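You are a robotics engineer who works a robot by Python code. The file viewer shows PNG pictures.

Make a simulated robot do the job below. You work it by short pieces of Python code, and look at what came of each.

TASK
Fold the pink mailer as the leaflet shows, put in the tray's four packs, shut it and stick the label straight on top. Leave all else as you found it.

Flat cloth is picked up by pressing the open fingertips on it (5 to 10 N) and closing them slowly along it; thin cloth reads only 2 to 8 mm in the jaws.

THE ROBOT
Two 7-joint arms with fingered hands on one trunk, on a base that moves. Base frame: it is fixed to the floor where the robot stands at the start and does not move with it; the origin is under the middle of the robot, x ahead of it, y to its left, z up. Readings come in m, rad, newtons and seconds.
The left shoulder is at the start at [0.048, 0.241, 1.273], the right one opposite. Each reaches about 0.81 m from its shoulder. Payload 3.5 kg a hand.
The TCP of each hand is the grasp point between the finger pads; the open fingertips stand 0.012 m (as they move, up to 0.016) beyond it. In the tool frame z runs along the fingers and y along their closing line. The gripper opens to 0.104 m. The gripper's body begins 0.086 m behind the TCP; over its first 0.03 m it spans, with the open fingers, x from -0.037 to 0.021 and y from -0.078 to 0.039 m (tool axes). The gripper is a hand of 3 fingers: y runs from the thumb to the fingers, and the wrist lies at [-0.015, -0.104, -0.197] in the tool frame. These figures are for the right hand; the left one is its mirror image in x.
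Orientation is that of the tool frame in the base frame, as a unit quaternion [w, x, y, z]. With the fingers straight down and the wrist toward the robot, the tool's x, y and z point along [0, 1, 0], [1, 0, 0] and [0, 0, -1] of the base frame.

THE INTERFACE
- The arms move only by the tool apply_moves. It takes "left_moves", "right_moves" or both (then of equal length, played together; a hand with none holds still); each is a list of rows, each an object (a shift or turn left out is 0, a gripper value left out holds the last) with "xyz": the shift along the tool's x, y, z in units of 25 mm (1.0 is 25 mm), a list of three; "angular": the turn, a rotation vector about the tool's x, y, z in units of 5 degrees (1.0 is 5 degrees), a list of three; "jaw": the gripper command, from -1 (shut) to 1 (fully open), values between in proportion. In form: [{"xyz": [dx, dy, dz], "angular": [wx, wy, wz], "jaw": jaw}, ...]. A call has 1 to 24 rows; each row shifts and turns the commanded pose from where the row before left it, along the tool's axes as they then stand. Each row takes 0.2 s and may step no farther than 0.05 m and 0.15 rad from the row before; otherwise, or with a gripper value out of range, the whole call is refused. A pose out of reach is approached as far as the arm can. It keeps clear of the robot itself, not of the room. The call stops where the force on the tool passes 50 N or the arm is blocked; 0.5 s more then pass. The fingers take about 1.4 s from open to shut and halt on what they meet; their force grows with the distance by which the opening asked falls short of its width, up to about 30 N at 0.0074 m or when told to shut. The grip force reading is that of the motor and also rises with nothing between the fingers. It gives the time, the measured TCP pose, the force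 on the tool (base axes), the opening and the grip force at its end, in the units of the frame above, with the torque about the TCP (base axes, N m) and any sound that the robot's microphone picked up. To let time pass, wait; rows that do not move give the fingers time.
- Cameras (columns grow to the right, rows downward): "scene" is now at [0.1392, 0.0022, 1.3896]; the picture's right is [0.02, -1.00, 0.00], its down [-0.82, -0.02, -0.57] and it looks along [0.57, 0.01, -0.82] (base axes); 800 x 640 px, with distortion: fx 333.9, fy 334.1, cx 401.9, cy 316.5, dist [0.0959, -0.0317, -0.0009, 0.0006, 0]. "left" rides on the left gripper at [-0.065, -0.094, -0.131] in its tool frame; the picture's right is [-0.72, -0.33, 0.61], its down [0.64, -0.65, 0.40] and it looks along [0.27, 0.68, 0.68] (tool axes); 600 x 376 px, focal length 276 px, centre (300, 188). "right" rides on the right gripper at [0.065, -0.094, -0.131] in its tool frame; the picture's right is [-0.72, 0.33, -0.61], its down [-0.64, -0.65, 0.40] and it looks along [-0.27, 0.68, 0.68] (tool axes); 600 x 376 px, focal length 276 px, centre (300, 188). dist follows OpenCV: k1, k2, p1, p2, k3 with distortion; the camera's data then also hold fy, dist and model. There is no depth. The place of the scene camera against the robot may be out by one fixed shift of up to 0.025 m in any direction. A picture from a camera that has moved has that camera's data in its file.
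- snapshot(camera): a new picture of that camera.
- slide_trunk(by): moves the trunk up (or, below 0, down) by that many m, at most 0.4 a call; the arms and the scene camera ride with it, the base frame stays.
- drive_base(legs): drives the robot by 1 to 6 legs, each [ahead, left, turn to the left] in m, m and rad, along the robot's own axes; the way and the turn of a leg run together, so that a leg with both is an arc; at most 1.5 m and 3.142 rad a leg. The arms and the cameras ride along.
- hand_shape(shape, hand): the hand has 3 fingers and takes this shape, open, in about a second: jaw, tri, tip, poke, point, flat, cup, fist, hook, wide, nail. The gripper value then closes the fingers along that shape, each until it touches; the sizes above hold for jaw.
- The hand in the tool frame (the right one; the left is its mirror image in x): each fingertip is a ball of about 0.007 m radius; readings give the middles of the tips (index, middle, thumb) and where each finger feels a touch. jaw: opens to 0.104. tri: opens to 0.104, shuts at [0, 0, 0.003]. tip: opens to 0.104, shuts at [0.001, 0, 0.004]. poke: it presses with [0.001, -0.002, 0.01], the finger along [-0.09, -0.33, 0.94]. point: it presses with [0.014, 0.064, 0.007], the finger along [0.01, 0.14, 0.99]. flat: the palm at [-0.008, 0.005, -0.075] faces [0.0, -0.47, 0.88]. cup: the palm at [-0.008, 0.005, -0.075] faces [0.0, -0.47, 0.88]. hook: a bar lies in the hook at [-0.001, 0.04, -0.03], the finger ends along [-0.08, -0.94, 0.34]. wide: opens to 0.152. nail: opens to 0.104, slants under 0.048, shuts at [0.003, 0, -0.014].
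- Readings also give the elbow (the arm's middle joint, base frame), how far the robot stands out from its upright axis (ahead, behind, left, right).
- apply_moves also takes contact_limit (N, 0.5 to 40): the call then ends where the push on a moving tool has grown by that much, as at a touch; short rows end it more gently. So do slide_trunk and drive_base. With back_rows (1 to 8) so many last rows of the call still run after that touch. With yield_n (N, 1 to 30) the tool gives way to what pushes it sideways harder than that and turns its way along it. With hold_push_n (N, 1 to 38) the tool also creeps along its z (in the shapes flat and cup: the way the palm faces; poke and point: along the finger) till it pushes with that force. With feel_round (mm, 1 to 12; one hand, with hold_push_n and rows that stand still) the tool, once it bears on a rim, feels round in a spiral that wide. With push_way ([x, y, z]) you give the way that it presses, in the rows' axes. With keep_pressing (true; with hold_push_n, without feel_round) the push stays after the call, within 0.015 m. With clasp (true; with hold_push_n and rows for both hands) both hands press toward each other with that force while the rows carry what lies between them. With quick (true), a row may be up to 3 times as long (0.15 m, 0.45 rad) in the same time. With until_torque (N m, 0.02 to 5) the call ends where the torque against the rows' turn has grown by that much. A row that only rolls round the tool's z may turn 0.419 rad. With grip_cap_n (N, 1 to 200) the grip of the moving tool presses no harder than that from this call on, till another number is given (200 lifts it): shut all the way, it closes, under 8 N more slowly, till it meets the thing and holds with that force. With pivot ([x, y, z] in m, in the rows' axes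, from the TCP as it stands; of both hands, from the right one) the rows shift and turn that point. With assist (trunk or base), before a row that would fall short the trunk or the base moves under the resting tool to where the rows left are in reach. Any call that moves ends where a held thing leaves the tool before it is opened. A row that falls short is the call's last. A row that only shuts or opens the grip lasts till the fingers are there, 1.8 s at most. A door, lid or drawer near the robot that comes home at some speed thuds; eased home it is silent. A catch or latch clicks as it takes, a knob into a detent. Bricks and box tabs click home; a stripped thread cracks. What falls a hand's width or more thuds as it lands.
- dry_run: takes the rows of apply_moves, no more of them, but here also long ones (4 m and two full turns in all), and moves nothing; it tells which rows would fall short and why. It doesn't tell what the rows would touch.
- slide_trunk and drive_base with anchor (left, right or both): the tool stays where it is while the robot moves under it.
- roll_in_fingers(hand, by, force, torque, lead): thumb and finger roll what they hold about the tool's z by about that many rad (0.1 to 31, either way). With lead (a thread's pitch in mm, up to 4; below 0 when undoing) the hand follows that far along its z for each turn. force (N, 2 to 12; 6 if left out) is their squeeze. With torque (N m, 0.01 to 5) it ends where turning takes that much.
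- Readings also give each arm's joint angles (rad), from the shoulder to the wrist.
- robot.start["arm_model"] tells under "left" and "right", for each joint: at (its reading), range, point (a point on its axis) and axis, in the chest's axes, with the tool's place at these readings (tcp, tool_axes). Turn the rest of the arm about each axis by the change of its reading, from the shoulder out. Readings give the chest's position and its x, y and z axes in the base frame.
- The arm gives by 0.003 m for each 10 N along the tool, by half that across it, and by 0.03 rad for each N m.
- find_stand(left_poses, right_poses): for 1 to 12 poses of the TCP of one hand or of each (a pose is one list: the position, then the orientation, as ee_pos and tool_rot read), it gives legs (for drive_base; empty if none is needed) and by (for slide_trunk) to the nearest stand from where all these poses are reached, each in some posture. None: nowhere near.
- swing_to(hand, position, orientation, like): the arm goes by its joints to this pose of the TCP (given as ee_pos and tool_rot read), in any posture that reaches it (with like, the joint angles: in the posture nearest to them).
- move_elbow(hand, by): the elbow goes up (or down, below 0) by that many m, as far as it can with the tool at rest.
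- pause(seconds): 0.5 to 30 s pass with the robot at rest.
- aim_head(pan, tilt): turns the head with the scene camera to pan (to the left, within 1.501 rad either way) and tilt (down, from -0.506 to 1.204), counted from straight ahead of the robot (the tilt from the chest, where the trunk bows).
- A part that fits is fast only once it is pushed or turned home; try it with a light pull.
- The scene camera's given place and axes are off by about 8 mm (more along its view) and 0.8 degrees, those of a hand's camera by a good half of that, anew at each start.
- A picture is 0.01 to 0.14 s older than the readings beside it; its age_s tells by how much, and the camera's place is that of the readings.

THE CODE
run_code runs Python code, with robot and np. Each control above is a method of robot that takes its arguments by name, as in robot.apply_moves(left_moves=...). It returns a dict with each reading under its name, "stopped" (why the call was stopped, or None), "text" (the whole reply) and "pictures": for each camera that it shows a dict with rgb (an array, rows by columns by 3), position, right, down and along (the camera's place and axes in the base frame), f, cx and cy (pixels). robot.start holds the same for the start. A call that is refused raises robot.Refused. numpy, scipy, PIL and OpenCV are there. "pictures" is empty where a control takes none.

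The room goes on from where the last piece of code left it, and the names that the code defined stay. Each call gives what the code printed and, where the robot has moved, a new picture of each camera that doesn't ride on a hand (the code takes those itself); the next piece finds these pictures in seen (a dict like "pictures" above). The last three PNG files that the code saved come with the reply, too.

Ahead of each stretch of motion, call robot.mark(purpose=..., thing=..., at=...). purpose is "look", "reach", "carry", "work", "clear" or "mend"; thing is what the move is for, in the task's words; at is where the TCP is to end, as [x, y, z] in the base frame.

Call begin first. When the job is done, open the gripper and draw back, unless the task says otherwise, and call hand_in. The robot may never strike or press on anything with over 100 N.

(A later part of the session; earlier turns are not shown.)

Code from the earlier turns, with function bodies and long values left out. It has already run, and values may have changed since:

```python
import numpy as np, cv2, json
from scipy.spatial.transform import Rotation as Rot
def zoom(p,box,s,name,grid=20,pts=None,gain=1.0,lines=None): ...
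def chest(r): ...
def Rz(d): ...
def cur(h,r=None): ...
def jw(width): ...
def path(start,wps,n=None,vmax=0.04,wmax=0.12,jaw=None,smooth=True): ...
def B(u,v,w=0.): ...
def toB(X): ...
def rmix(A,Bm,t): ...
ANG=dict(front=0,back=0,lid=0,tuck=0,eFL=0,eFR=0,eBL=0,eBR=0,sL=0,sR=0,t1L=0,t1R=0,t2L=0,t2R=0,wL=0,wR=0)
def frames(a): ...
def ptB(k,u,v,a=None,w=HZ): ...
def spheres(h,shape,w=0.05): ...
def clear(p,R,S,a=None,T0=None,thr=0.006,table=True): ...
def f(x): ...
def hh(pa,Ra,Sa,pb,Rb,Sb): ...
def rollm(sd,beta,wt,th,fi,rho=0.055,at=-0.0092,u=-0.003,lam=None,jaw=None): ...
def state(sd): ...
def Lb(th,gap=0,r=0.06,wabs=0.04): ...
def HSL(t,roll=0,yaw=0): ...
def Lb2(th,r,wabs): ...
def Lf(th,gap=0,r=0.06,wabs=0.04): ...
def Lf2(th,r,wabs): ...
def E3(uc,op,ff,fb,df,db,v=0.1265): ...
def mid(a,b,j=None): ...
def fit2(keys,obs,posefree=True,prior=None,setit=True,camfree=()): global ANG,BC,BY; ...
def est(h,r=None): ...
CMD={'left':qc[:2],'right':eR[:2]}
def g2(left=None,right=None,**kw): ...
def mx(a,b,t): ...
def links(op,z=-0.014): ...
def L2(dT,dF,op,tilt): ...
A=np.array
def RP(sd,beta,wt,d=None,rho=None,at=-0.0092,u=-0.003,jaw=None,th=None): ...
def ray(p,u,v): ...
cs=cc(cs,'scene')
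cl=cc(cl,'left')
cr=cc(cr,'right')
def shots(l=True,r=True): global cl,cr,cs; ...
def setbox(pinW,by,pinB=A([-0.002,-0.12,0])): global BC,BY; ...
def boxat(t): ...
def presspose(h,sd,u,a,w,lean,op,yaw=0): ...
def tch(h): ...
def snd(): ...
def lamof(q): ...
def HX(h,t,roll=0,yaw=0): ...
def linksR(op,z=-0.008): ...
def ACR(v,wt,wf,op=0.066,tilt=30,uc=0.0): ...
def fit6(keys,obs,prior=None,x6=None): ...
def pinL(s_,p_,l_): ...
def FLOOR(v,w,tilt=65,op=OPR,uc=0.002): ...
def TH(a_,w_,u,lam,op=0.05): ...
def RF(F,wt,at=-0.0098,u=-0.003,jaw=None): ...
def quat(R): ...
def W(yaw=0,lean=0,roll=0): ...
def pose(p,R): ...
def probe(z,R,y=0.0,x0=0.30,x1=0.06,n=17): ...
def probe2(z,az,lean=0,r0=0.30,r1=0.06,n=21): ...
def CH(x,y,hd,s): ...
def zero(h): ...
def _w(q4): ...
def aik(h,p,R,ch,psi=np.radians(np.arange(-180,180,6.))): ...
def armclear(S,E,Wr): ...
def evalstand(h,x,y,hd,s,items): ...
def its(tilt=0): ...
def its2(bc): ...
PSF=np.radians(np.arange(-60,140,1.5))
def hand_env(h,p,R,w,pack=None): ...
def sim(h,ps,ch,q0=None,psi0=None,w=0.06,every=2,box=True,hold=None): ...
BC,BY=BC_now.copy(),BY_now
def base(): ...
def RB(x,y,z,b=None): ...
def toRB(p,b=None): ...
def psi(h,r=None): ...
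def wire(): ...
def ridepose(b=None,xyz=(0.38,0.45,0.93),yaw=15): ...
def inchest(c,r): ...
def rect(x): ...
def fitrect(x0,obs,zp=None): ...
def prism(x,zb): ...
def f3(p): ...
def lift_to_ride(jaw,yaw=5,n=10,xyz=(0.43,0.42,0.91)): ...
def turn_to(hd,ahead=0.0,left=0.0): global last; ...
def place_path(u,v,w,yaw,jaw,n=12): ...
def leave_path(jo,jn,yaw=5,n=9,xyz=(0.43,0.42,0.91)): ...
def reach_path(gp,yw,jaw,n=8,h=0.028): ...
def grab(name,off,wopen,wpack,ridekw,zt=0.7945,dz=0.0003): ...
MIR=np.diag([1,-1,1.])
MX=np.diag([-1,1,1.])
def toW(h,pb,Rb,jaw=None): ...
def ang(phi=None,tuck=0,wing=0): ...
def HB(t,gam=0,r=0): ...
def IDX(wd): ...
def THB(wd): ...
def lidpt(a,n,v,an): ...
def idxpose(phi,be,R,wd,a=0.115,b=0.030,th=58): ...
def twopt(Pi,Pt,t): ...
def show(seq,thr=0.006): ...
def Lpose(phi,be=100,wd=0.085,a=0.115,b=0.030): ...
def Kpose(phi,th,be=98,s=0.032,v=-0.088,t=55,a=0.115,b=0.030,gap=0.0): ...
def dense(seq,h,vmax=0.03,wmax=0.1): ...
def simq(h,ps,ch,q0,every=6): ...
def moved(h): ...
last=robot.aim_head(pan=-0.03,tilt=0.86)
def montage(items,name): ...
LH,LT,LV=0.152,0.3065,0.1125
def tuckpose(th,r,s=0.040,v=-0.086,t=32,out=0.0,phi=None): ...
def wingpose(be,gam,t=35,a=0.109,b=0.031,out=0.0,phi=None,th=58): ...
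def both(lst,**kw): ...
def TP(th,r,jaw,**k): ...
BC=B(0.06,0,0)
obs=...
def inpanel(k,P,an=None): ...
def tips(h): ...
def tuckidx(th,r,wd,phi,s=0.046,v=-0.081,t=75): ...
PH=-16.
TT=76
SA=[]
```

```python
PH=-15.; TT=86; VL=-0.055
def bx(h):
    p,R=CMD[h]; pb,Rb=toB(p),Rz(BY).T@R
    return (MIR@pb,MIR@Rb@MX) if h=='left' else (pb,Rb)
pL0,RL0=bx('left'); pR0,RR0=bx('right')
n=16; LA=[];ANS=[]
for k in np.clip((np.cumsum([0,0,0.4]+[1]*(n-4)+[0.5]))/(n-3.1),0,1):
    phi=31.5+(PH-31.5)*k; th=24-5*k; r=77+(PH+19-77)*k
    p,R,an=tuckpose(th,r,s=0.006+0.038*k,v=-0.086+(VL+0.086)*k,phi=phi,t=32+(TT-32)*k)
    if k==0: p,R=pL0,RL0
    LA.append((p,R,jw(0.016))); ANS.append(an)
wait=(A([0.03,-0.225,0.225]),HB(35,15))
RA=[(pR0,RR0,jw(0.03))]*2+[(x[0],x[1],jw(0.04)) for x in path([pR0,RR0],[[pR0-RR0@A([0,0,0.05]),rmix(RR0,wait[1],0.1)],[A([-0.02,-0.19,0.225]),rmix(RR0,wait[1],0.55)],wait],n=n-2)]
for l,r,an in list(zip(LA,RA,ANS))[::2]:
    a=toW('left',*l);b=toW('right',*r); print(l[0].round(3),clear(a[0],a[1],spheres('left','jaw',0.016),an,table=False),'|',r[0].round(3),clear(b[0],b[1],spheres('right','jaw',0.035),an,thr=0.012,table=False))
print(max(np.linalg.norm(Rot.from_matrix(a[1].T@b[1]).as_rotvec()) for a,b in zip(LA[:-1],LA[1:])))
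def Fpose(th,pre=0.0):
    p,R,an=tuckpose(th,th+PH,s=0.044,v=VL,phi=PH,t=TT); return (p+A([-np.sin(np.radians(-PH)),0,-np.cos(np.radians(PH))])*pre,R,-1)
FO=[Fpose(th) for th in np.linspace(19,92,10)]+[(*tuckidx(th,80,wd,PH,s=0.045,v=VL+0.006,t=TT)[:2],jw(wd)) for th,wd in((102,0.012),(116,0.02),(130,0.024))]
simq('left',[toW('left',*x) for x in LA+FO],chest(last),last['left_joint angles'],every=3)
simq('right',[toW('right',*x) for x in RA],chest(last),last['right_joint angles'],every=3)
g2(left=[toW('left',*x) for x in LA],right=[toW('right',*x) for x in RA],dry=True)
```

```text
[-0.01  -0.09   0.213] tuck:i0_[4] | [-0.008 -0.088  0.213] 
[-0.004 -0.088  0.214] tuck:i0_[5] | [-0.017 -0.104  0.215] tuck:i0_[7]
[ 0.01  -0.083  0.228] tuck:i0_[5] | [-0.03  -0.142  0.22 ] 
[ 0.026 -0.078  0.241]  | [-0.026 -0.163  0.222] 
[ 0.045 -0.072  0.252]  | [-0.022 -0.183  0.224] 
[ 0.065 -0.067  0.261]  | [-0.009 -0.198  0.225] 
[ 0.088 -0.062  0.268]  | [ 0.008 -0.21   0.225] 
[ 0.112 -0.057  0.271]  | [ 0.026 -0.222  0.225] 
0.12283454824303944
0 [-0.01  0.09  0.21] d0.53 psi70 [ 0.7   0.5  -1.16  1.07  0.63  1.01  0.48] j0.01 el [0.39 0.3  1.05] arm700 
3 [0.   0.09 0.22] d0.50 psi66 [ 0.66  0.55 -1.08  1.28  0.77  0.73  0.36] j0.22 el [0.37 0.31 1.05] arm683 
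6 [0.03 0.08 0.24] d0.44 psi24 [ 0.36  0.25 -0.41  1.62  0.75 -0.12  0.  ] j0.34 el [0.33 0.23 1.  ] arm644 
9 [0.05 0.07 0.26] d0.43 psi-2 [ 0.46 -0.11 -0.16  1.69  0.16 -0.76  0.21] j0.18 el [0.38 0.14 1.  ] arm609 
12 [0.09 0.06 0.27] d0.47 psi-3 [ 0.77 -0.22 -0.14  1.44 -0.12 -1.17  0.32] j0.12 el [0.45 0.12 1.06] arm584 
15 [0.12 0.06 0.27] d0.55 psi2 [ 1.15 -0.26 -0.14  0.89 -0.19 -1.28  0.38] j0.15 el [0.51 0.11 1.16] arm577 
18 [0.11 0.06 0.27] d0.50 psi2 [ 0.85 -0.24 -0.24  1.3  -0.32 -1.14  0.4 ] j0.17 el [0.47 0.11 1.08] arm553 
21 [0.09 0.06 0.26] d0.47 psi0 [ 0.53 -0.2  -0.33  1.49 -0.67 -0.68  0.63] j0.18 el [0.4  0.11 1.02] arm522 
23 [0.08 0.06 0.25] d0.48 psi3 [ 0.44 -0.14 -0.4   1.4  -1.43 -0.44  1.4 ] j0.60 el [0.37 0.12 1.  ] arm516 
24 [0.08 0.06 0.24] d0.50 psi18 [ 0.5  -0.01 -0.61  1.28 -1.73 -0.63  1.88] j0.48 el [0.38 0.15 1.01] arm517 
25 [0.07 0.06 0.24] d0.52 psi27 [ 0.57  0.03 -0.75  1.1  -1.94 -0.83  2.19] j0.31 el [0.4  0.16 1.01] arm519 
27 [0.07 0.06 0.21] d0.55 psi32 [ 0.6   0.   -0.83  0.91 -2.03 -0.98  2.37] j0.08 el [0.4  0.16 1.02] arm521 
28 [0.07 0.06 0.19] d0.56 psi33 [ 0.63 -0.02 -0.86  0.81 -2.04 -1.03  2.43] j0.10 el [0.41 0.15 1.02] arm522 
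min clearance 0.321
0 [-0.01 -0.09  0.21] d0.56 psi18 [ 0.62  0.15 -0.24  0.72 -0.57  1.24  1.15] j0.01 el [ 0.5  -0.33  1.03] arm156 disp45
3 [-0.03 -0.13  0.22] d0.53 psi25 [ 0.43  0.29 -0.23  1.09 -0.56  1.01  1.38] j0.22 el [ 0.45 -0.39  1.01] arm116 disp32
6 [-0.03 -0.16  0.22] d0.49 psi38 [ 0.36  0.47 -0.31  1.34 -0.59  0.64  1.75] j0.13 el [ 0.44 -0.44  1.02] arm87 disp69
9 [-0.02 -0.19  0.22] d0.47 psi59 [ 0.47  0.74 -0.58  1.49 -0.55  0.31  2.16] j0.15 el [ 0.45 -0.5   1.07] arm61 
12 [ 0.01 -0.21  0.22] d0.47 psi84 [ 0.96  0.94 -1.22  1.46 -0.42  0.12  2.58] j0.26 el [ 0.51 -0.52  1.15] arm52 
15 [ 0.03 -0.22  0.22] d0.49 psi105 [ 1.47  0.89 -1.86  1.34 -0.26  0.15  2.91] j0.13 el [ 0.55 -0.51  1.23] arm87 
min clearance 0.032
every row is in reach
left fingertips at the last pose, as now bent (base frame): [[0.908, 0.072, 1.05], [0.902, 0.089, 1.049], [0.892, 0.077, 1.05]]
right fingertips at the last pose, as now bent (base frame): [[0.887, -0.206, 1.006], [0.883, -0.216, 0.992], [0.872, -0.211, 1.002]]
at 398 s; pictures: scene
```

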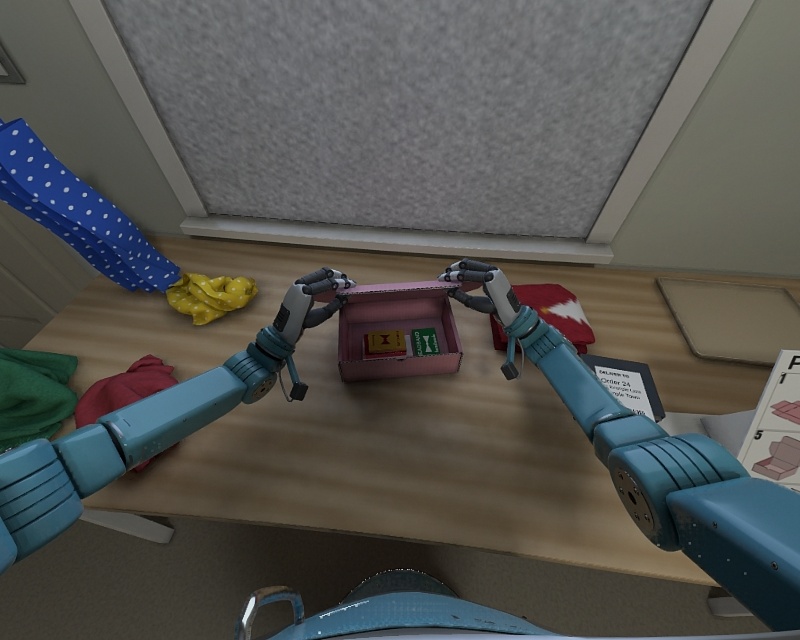

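```python
def endq(h,ps,ch,q0):
    q=A(q0); mn=1; mj=0
    for x in ps:
        Q,E,Wr,S,d=aik(h,x[0],x[1],ch,PSF)
        if Q is None or not len(Q): return None
        k=np.linalg.norm(Q[:,:7]-q,axis=1).argmin(); mj=max(mj,np.abs(Q[k,:7]-q).max()); q=Q[k,:7]
        mn=min(mn,armclear(S,E[k:k+1],Wr)[0],*hand_env(h,x[0],x[1],0.04)[0].values())
    return q.round(2),round(float(np.degrees(Q[k,7]))),round(float(mn),3),round(float(mj),2)
wait=(A([0.03,-0.215,0.225]),HB(38,22))
for mid in((32,20,50),(32,35,50),(50,20,45),(55,35,40),(65,20,35),(45,45,35),(70,0,45)):
    ps=path([pR0,RR0],[[pR0-RR0@A([0,0,0.045])+[0,0,0.005],rmix(RR0,HB(*mid),0.25)],[A([-0.02,-0.19,0.235]),HB(*mid)],wait],n=30)
    print(mid,endq('right',[toW('right',*x) for x in ps],chest(last),last['right_joint angles']))
```

```text
(32, 20, 50) (array([ 1.59,  0.88, -2.01,  1.5 ,  0.21, -0.11,  2.54]), 110, 0.028, 0.6)
(32, 35, 50) (array([ 1.51,  0.9 , -1.89,  1.5 ,  0.58, -0.13,  2.12]), 105, 0.024, 0.23)
(50, 20, 45) (array([ 1.23,  0.92, -1.47,  1.5 ,  1.03, -0.27,  1.47]), 90, 0.039, 0.24)
(55, 35, 40) (array([ 0.84,  0.81, -0.86,  1.5 ,  1.07, -0.53,  1.1 ]), 66, 0.041, 0.23)
(65, 20, 35) (array([ 1.15,  0.91, -1.35,  1.5 ,  1.06, -0.32,  1.38]), 85, 0.044, 0.3)
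(45, 45, 35) (array([ 0.84,  0.81, -0.86,  1.5 ,  1.07, -0.53,  1.1 ]), 66, 0.039, 0.2)
(70, 0, 45) (array([ 1.18,  0.92, -1.39,  1.5 ,  1.05, -0.3 ,  1.41]), 87, 0.044, 0.19)
at 398 s; pictures: none, as the robot has not moved
```

```python
mid=HB(55,35,40)
RA=[(pR0,RR0,jw(0.03))]*2+[(x[0],x[1],jw(0.04)) for x in path([pR0,RR0],[[pR0-RR0@A([0,0,0.045])+[0,0,0.005],rmix(RR0,mid,0.2)],[A([-0.02,-0.19,0.235]),mid],wait],n=n-2)]
for l,r,an in list(zip(LA,RA,ANS))[::2]:
    a=toW('left',*l);b=toW('right',*r); print(r[0].round(3),clear(b[0],b[1],spheres('right','jaw',0.035),an,thr=0.012,table=False))
print(max(np.linalg.norm(Rot.from_matrix(a[1].T@b[1]).as_rotvec()) for a,b in zip(RA[:-1],RA[1:])))
robot.mark(purpose='mend',thing="mailer's tuck flap",at=f3(toW('left',*LA[-1])[0]))
g2(left=[toW('left',*x) for x in [LA[0]]+LA],right=[toW('right',*x) for x in [RA[0]]+RA])
print(psi('left'),psi('right'))
shots(); zoom(cs,(260,150,560,420),4,'a.png',gain=1.3)
zoom(cl,(0,0,600,376),2.2,'b.png',grid=50,gain=1.3); zoom(cr,(0,0,600,376),2.2,'c.png',grid=50,gain=1.3)
```

```text
[-0.008 -0.088  0.213] 
[-0.015 -0.1    0.216] tuck:i0_[9]
[-0.029 -0.136  0.225] 
[-0.026 -0.155  0.229] 
[-0.022 -0.175  0.232] 
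[-0.015 -0.192  0.234] 
[ 0.005 -0.202  0.23 ] 
[ 0.025 -0.212  0.226] 
0.1308296105953044
t 404.1 stopped: None
left [0.8997 0.0784 1.0517] [0.05, 0.619, 0.784, 0.003] F [0.0, 0.4, 0.2] M [0.0, 0.0, -0.01] w 0.0163 gf 0.0 q [1.344, 0.063, -0.977, 0.89, 0.525, -1.21, 0.792]
right [ 0.877  -0.2027  1.0036] [-0.285, 0.682, 0.586, 0.333] F [-0.4, 0.2, 0.4] M [-0.04, 0.03, 0.03] w 0.0393 gf 0.1 q [0.993, 0.876, -1.119, 1.497, 1.056, -0.414, 1.265]
  * left_touch [None, None, [-0.0011, -0.0092, 0.0007]]
  * left joints allow a turn about the tool's z of [0.873, -0.524]
  * right joints allow a turn about the tool's z of [1.92, -0.175]
(54, 0.549) (77, 0.464)
at 404 s; pictures: scene, a.png, b.png, c.png
```

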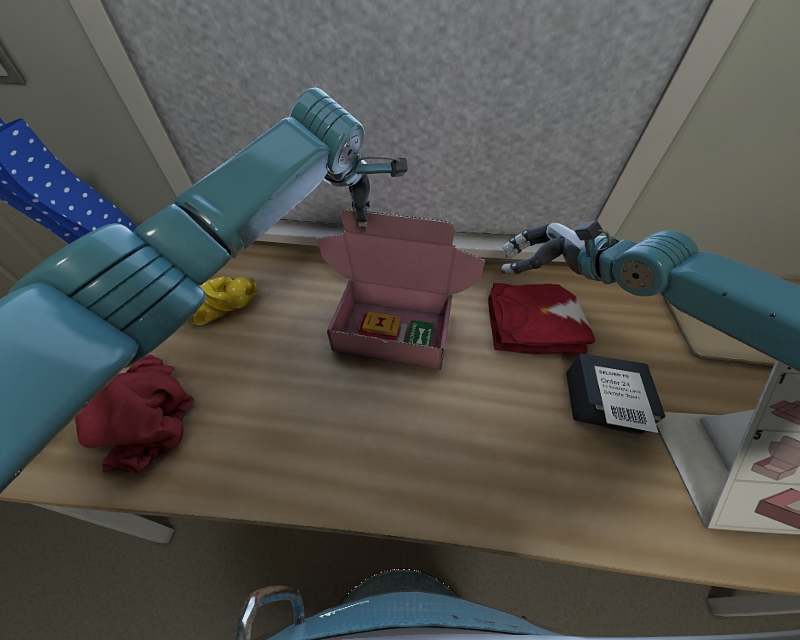

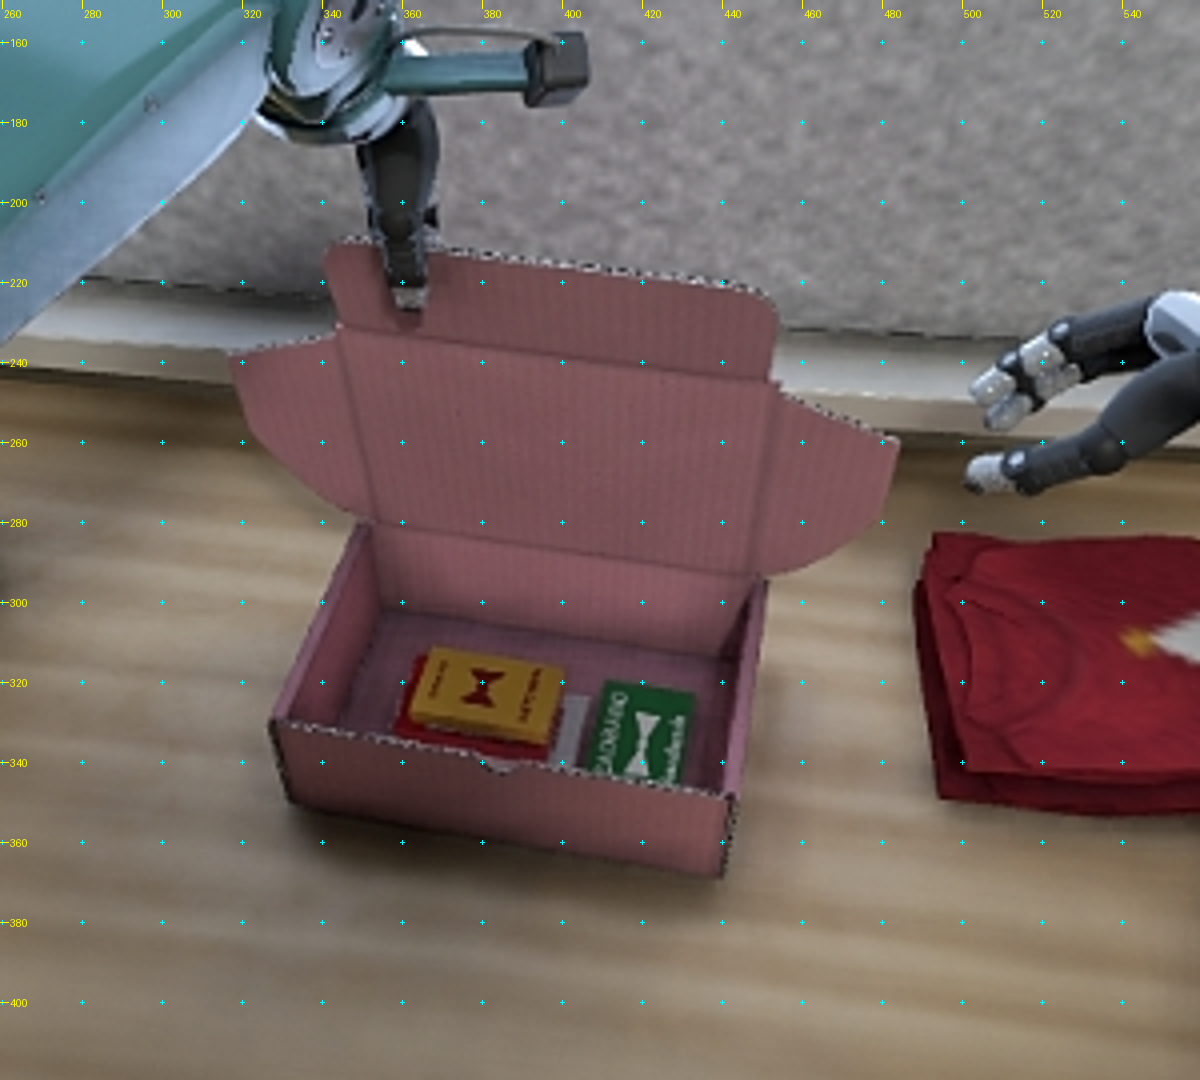

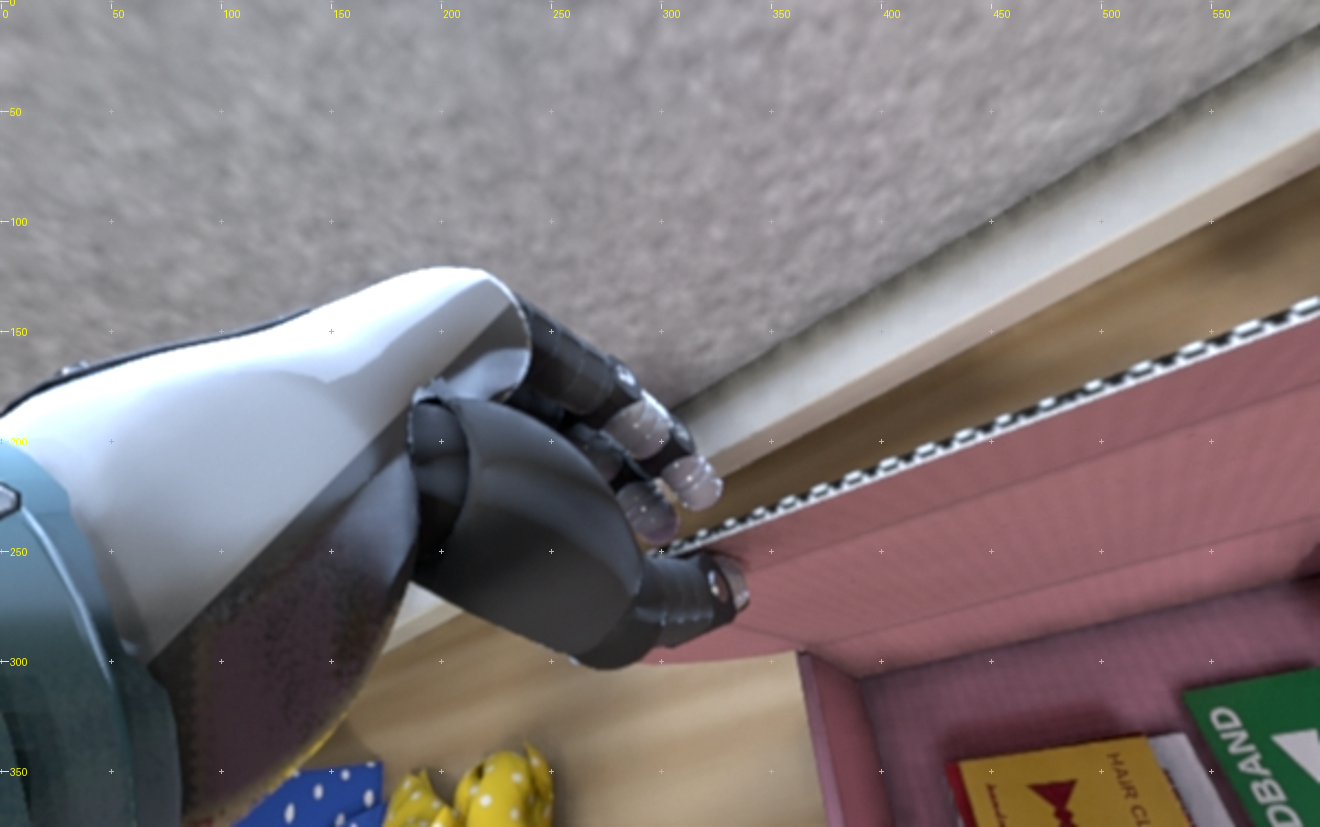

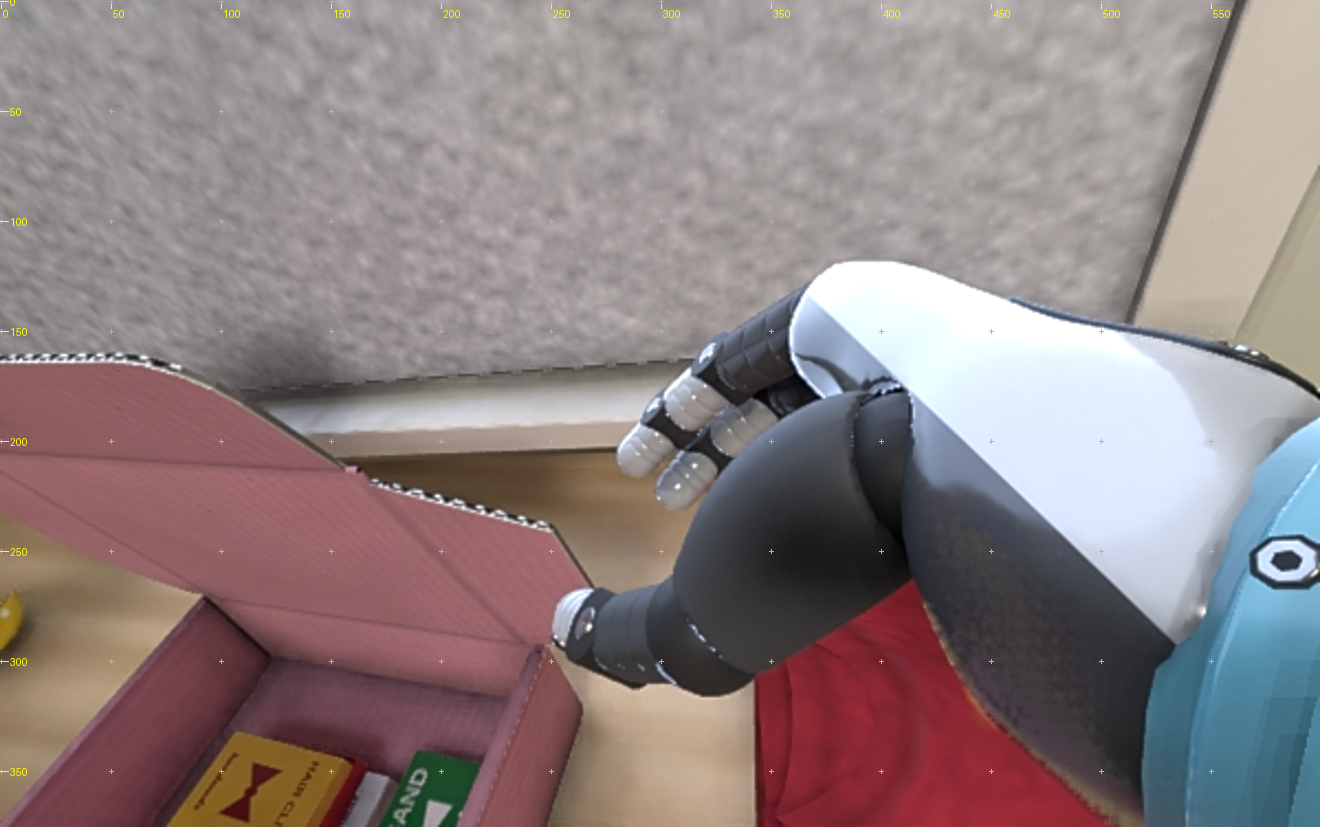

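```python
last=robot.pause(seconds=2); print(last['left_mean force'],last['left_moment'],last['right_mean force'],last['left_touch'])
shots()
BC=A([0.83,0.005,0.78]); BY=-3; ANG.update(lid=-2,tuck=14)
obs=[(cs,'front',-0.1525,0.1193,327.5,329.5),(cs,'front',-0.1525,-0.1193,443,348.5),(cs,'floor',-0.0787,0.1193,332.5,350),(cs,'floor',-0.0787,-0.1193,439.5,368.5),
(cs,'wL',0.277,0.176,316.5,237.5,0.003),(cs,'wR',0.277,-0.176,484,259.5,0.003),(cs,'tuck',0.369,0.103,342,211,0.003),(cs,'tuck',0.369,-0.103,451.5,225,0.003),(cs,'lid',LT,-LV,454,245,0.003),(cs,'lid',LT,LV,344,230.5,0.003),
(cr,'wR',0.277,-0.176,250,240.5,0.003),(cr,'lid',LT,-LV,163,212.5,0.003),(cr,'floor',0.0772,0.1145,122.5,297.5,0.003),(cr,'tuck',0.369,-0.103,80,168,0.003)]
fit2(['lid','tuck'],obs)
for h in('left',): print(h,toB(cur(h)[0]).round(4),[(inpanel('tuck',t)-[LT,0,0]).round(4).tolist() for t in tips(h)])
zoom(cs,(290,190,510,390),5.5,'a.png',grid=0,gain=1.4,lines=wire())
```

```text
[-0.54, 0.24, -0.13] [0.0, -0.04, 0.01] [-0.04, -0.1, -0.04] [None, None, [-0.0013, -0.0088, 0.0019]]
{'lid': np.float64(8.5), 'tuck': np.float64(12.2)} [0.8404 0.0159 0.78  ] -2.83 res [ 1.2  0.4 -1.3 -0.5  0.9  1.  -1.3 -0.  -1.2 -0.5  0.7 -0.7 -2.1 -1.7  1.  -2.2  0.4 -1.  -1.6 -0.6  0.7 -0.6  0.1  1.   3.1  1.9 -0.5  0.8]
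left [0.0565 0.0654 0.2718] [[0.0357, 0.0641, -0.0205], [0.0361, 0.0793, -0.0146], [0.0442, 0.0613, 0.01]]
at 406 s; pictures: scene, a.png
```

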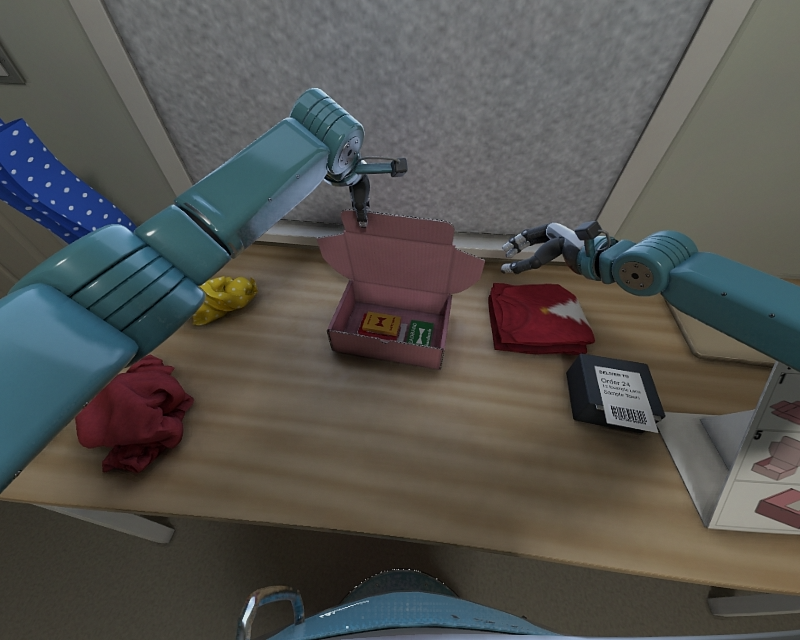

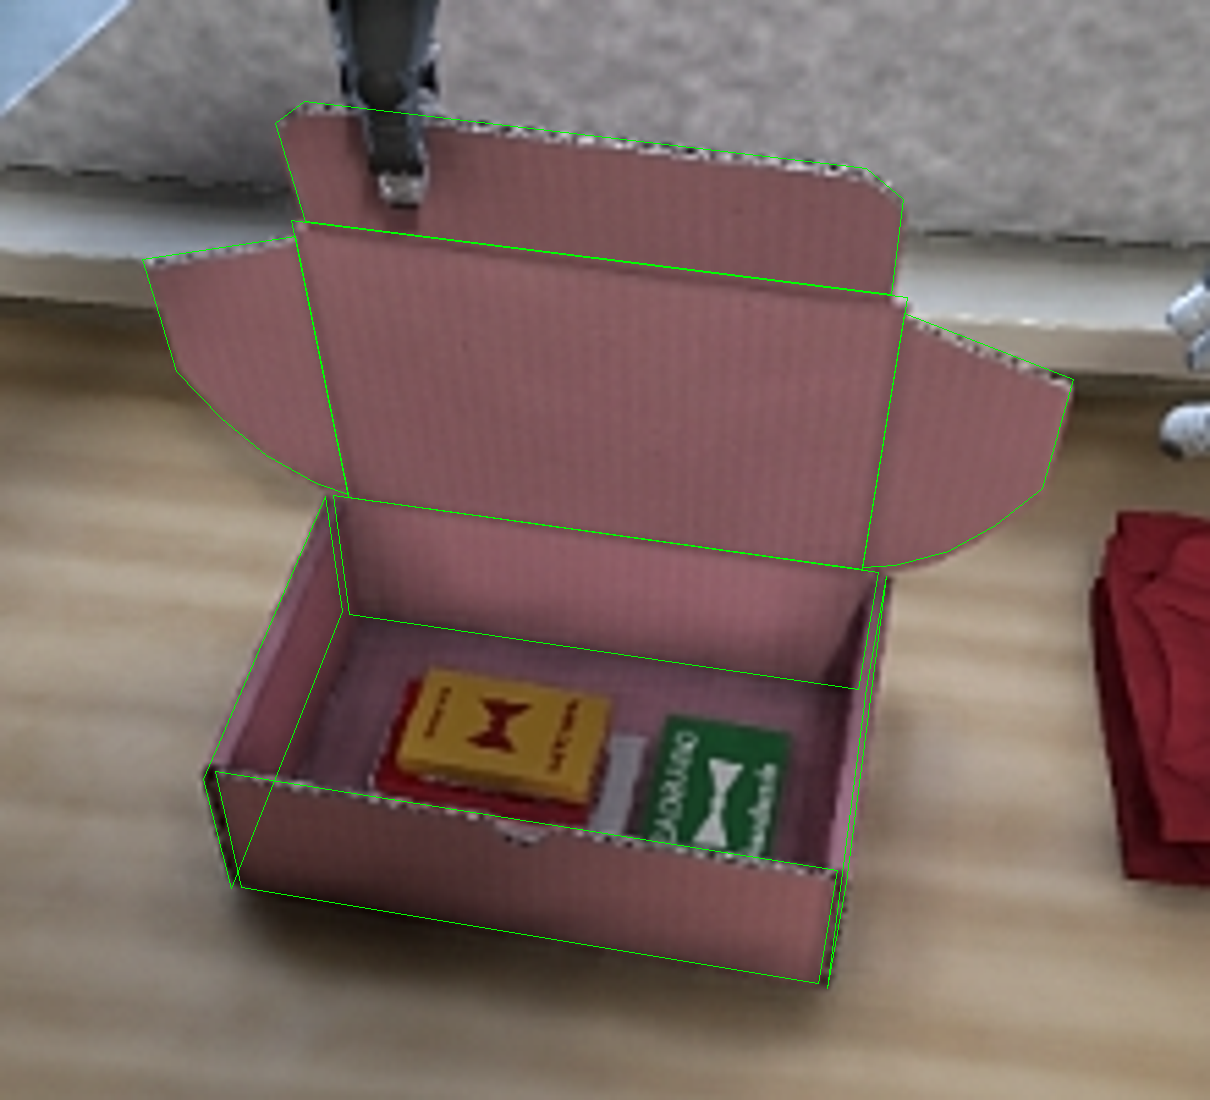

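```python
ANG.update(lid=8.5,tuck=12.2)
RF=HB(58,0); PF=ptB('front',-0.0787-0.053,-0.055,None,0.0015)-RF@A([0,0,0.0035]); print(PF)
pR0,RR0=bx('right')
RA=path([pR0,RR0],[[PF-RF@A([0,0,0.09])+[0.01,-0.01,0],rmix(RR0,RF,0.85)],[PF-RF@A([0,0,0.04]),RF],[PF,RF]],n=10,jaw=jw(0.034))
for r in RA:
    b=toW('right',*r); print(r[0].round(3),clear(b[0],b[1],spheres('right','jaw',0.034),thr=0.012,table=False))
simq('right',[toW('right',*x) for x in RA],chest(last),last['right_joint angles'],every=3)
g2(right=[toW('right',*x) for x in RA],dry=True)
```

```text
[-0.0774 -0.0569  0.058 ]
[ 0.038 -0.209  0.217] 
[ 0.019 -0.192  0.202] 
[-0.001 -0.174  0.186] 
[-0.021 -0.156  0.171] 
[-0.041 -0.138  0.155] 
[-0.06  -0.121  0.14 ] 
[-0.071 -0.102  0.119] 
[-0.076 -0.082  0.096] 
[-0.077 -0.065  0.071] 
[-0.077 -0.057  0.058] 
0 [ 0.04 -0.21  0.22] d0.46 psi77 [ 0.98  0.87 -1.12  1.53  0.98 -0.44  1.32] j0.07 el [ 0.52 -0.51  1.15] arm83 
3 [-0.02 -0.16  0.17] d0.43 psi72 [ 0.87  0.78 -1.11  1.7   0.56 -0.66  1.57] j0.11 el [ 0.52 -0.49  1.12] arm106 
6 [-0.07 -0.1   0.12] d0.42 psi67 [ 0.83  0.61 -1.2   1.72  0.32 -0.85  1.66] j0.07 el [ 0.52 -0.44  1.09] arm121 
9 [-0.08 -0.06  0.06] d0.47 psi63 [ 0.78  0.41 -1.24  1.47  0.19 -0.78  1.69] j0.06 el [ 0.52 -0.39  1.06] arm141 
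min clearance 0.083
every row is in reach
right fingertips at the last pose, as now bent (base frame): [[0.788, -0.029, 0.836], [0.788, -0.044, 0.827], [0.733, -0.032, 0.833]]
at 406 s; pictures: scene
```

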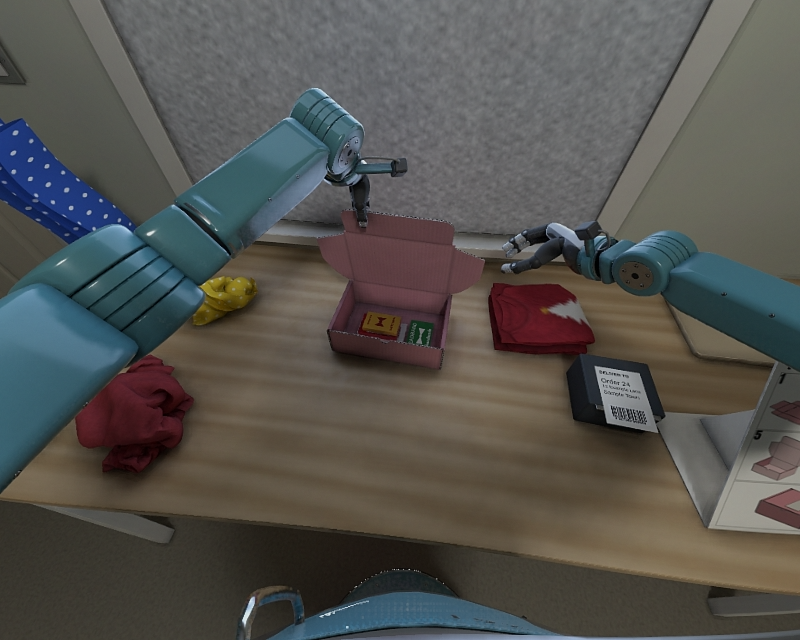

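```python
robot.mark(purpose='reach',thing="mailer's front wall",at=f3(B(*PF)))
g2(right=[toW('right',*x) for x in RA+[(PF,RF,-1),(PF,RF,-1)]],grip_cap_n=25)
shots(); zoom(cs,(290,190,510,390),5.5,'a.png',grid=0,gain=1.4,lines=wire())
zoom(cr,(0,0,600,376),2.2,'c.png',grid=50,gain=1.3)
```

```text
t 410.8 stopped: None
right [ 0.762  -0.0356  0.8348] [-0.191, 0.696, 0.663, 0.199] F [-0.3, -0.2, 0.0] M [-0.01, 0.0, -0.05] w 0.0 gf 25.2 q [0.724, 0.377, -1.159, 1.443, 0.182, -0.778, 1.606]
  * left_mean force [-0.47, -0.18, 0.08]
  * right_mean force [0.57, -0.21, 0.45]
  * right_touch [[0.0066, -0.0008, 0.0034], [-0.0095, -0.0008, 0.0021], [0.0005, -0.0027, 0.0021]]
  * right joints allow a turn about the tool's z of [1.92, -1.745]
at 411 s; pictures: scene, a.png, c.png
```

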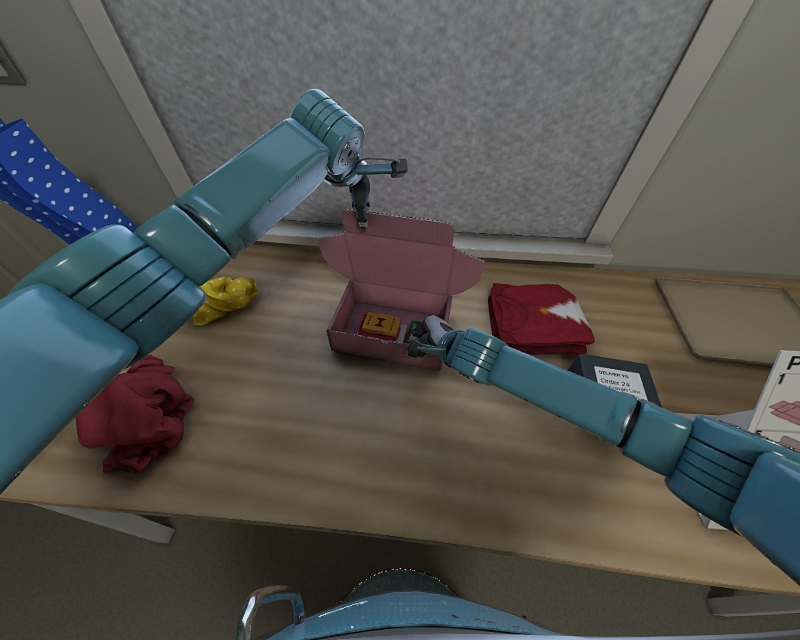

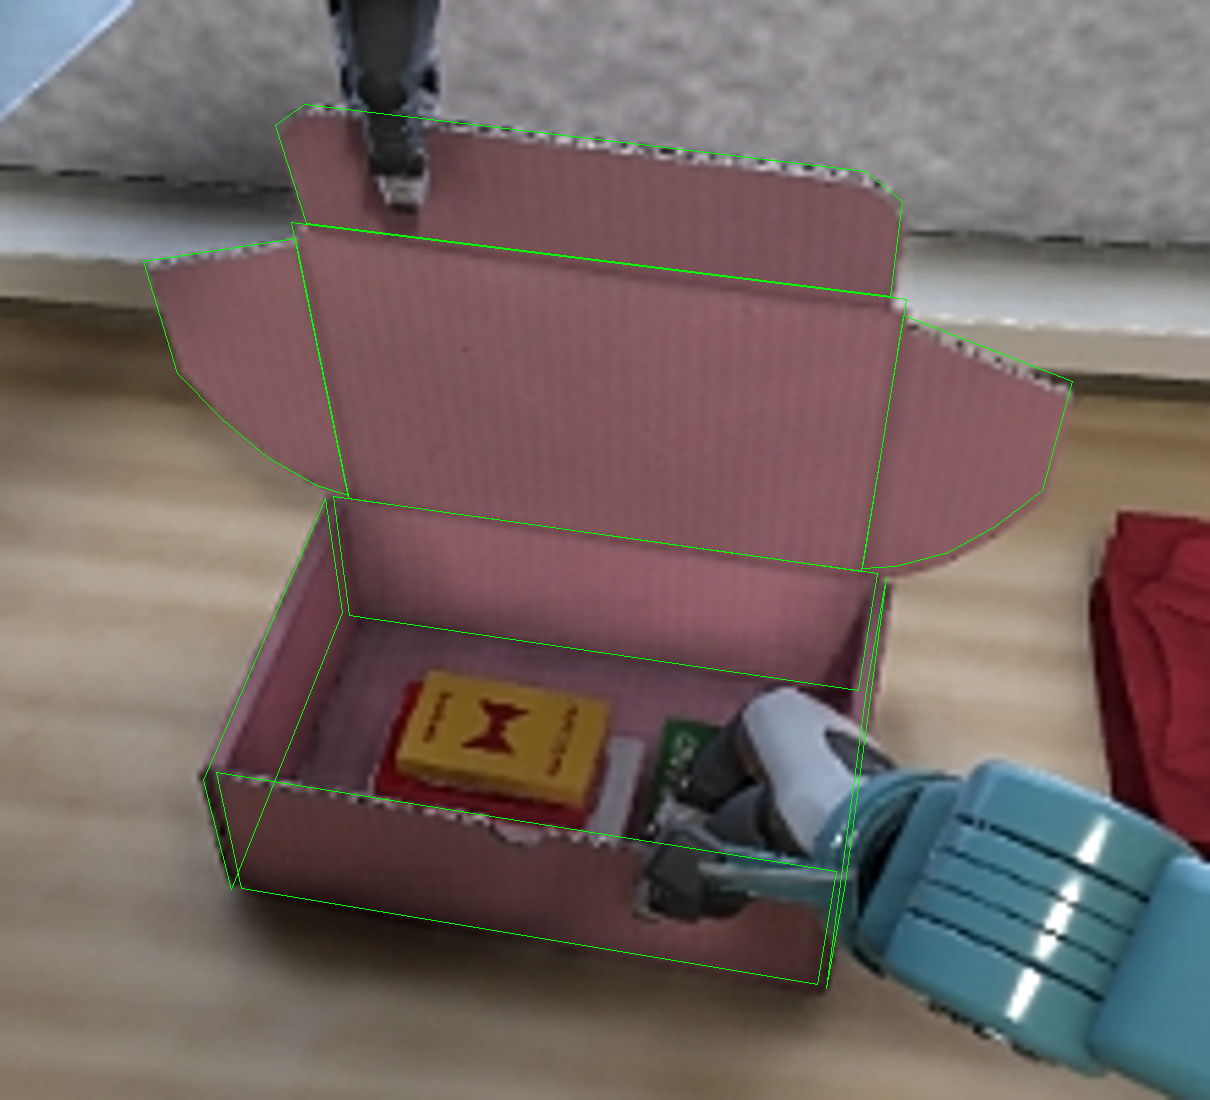

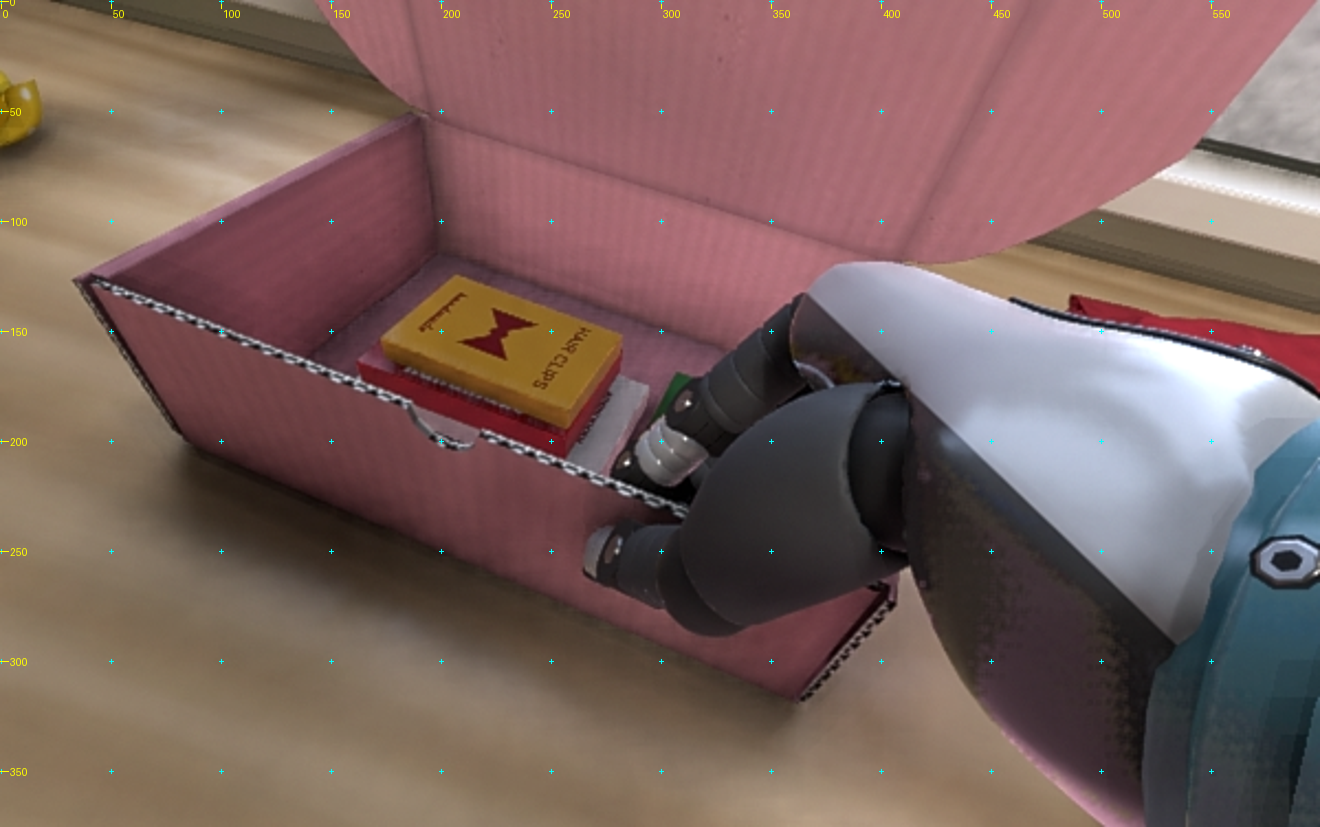

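```python
BC=B(-0.0015,0,0); BCs,BYs=BC.copy(),BY; BCt,BYt=A([0.712,-0.015,0.78]),9.4
pR0,RR0=bx('right'); pL0,RL0=bx('left')
TT,VL=62,-0.03
pLg,RLg,an=tuckpose(12,22,s=0.044,v=VL,phi=9,t=TT)
n=10; ks=np.cumsum([0.5]+[1]*(n-2)+[0.5])/(n-1); Ls=[];Rs=[]
for k in ks:
    BC=BCs+(BCt-BCs)*k; BY=BYs+(BYt-BYs)*k
    Ls.append(toW('left',pL0+(pLg-pL0)*k,rmix(RL0,RLg,k),jw(0.024))); Rs.append(toW('right',pR0+[0,0,0.001 if k<0.9 else -0.001],RR0,-1))
    if k in ks[::3]: print(clear(Ls[-1][0],Ls[-1][1],spheres('left','jaw',0.024),ang(8,12,0),table=False))
def Fpose(th,phi,r,pre=0.0):
    p,R,an=tuckpose(th,r,s=0.044,v=VL,phi=phi,t=TT); return (p+A([0,0,-pre]),R,-1)
FO=[Fpose(*x) for x in((16,8,28),(23,7,37),(32,5,45),(42,4,53),(52,3,61),(62,2,68),(72,2,74),(82,2,78),(90,2,80))]+[(*tuckidx(th,80,wd,2,s=0.047,v=VL+0.005,t=TT)[:2],jw(wd)) for th,wd in((100,0.010),(110,0.018),(118,0.022))]
simq('left',Ls+[toW('left',*x) for x in FO],chest(last),last['left_joint angles'],every=3)
simq('right',Rs,chest(last),last['right_joint angles'],every=9)
for x in FO[-4::3]:
    l=toW('left',*x); print(hh(l[0],l[1],spheres('left','jaw',0.02),Rs[-1][0],Rs[-1][1],spheres('right','jaw',0.003)),clear(l[0],l[1],spheres('left','jaw',0.02),ang(2,118,0),thr=0.02))
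r=g2(left=Ls,right=Rs,dry=True)
if 'every row' in r['text']:
    robot.mark(purpose='mend',thing='pink mailer',at=f3(Rs[-1][0]))
    g2(left=Ls,right=Rs)
shots(); zoom(cs,(290,200,510,440),5,'a.png',grid=10,gain=1.4,lines=wire())
zoom(cr,(0,0,600,376),2.2,'c.png',grid=50,gain=1.3,lines=wire()[4:])
```

```text
tuck:t0+[-0]
tuck:t0+[6]


0 [0.19 0.06 0.27] d0.54 psi54 [ 1.3   0.11 -0.97  1.01  0.5  -1.24  0.83] j0.12 el [0.52 0.2  1.19] arm585 
3 [0.14 0.05 0.27] d0.46 psi54 [ 1.12  0.31 -0.95  1.5   0.46 -1.25  1.01] j0.14 el [0.48 0.26 1.14] arm585 
6 [0.08 0.04 0.27] d0.40 psi54 [ 0.95  0.44 -0.94  1.83  0.35 -1.17  1.16] j0.10 el [0.44 0.29 1.1 ] arm588 
9 [0.04 0.03 0.27] d0.36 psi54 [ 0.81  0.53 -0.94  2.03  0.21 -1.08  1.28] j0.04 el [0.41 0.31 1.08] arm591 
12 [0.04 0.03 0.27] d0.36 psi47 [ 0.52  0.5  -0.89  2.02 -0.43 -0.74  1.38] j0.24 el [0.35 0.29 1.03] arm583 
14 [0.03 0.03 0.26] d0.39 psi33 [ 0.28  0.37 -0.73  1.89 -1.14 -0.4   1.71] j0.43 el [0.3  0.25 1.  ] arm579 
15 [0.03 0.03 0.25] d0.41 psi40 [ 0.34  0.42 -0.86  1.79 -1.6  -0.52  2.18] j0.46 el [0.31 0.27 1.  ] arm578 
18 [0.03 0.03 0.23] d0.46 psi51 [ 0.45  0.44 -1.07  1.54 -2.01 -0.83  2.56] j0.06 el [0.33 0.27 1.01] arm577 
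21 [0.03 0.03 0.2 ] d0.48 psi51 [ 0.44  0.39 -1.09  1.4  -2.1  -0.9   2.67] j0.04 el [0.33 0.26 1.01] arm577 
min clearance 0.354
0 [ 0.04 -0.03  0.06] d0.46 psi59 [ 0.72  0.41 -1.16  1.5   0.18 -0.8   1.61] j0.06 el [ 0.51 -0.39  1.05] arm143 
9 [-0.08 -0.06  0.06] d0.39 psi69 [ 0.63  0.69 -1.3   1.88  0.12 -0.75  1.65] j0.02 el [ 0.48 -0.47  1.06] arm137 
min clearance 0.132
cam-cam 88 tuck:t0_[-1]
cam-t4 93 tuck:m0_[-6]
every row is in reach
left fingertips at the last pose, as now bent (base frame): [[0.762, 0.017, 1.058], [0.762, 0.032, 1.05], [0.733, 0.018, 1.044]]
right fingertips at the last pose, as now bent (base frame): [[0.65, -0.073, 0.835], [0.652, -0.088, 0.828], [0.639, -0.082, 0.833]]
t 413.9 stopped: None
left [0.7457 0.0214 1.0525] [0.3, 0.651, 0.697, -0.012] F [0.2, 0.2, 0.2] M [0.0, 0.02, -0.01] w 0.022 gf 0.2 q [0.794, 0.51, -0.918, 2.03, 0.209, -1.087, 1.25]
right [ 0.6474 -0.0813  0.8339] [-0.21, 0.623, 0.732, 0.179] F [0.0, 1.0, 0.4] M [0.02, -0.02, -0.04] w 0.0 gf 25.2 q [0.579, 0.672, -1.243, 1.873, 0.133, -0.752, 1.595]
  * right_touch [[0.0065, 0.0001, 0.0035], [-0.0101, -0.0002, 0.0024], [0.0007, -0.0035, 0.0018]]
  * left joints allow a turn about the tool's z of [0.873, -1.222]
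  * right joints allow a turn about the tool's z of [2.443, -5.76]
at 414 s; pictures: scene, a.png, c.png
```

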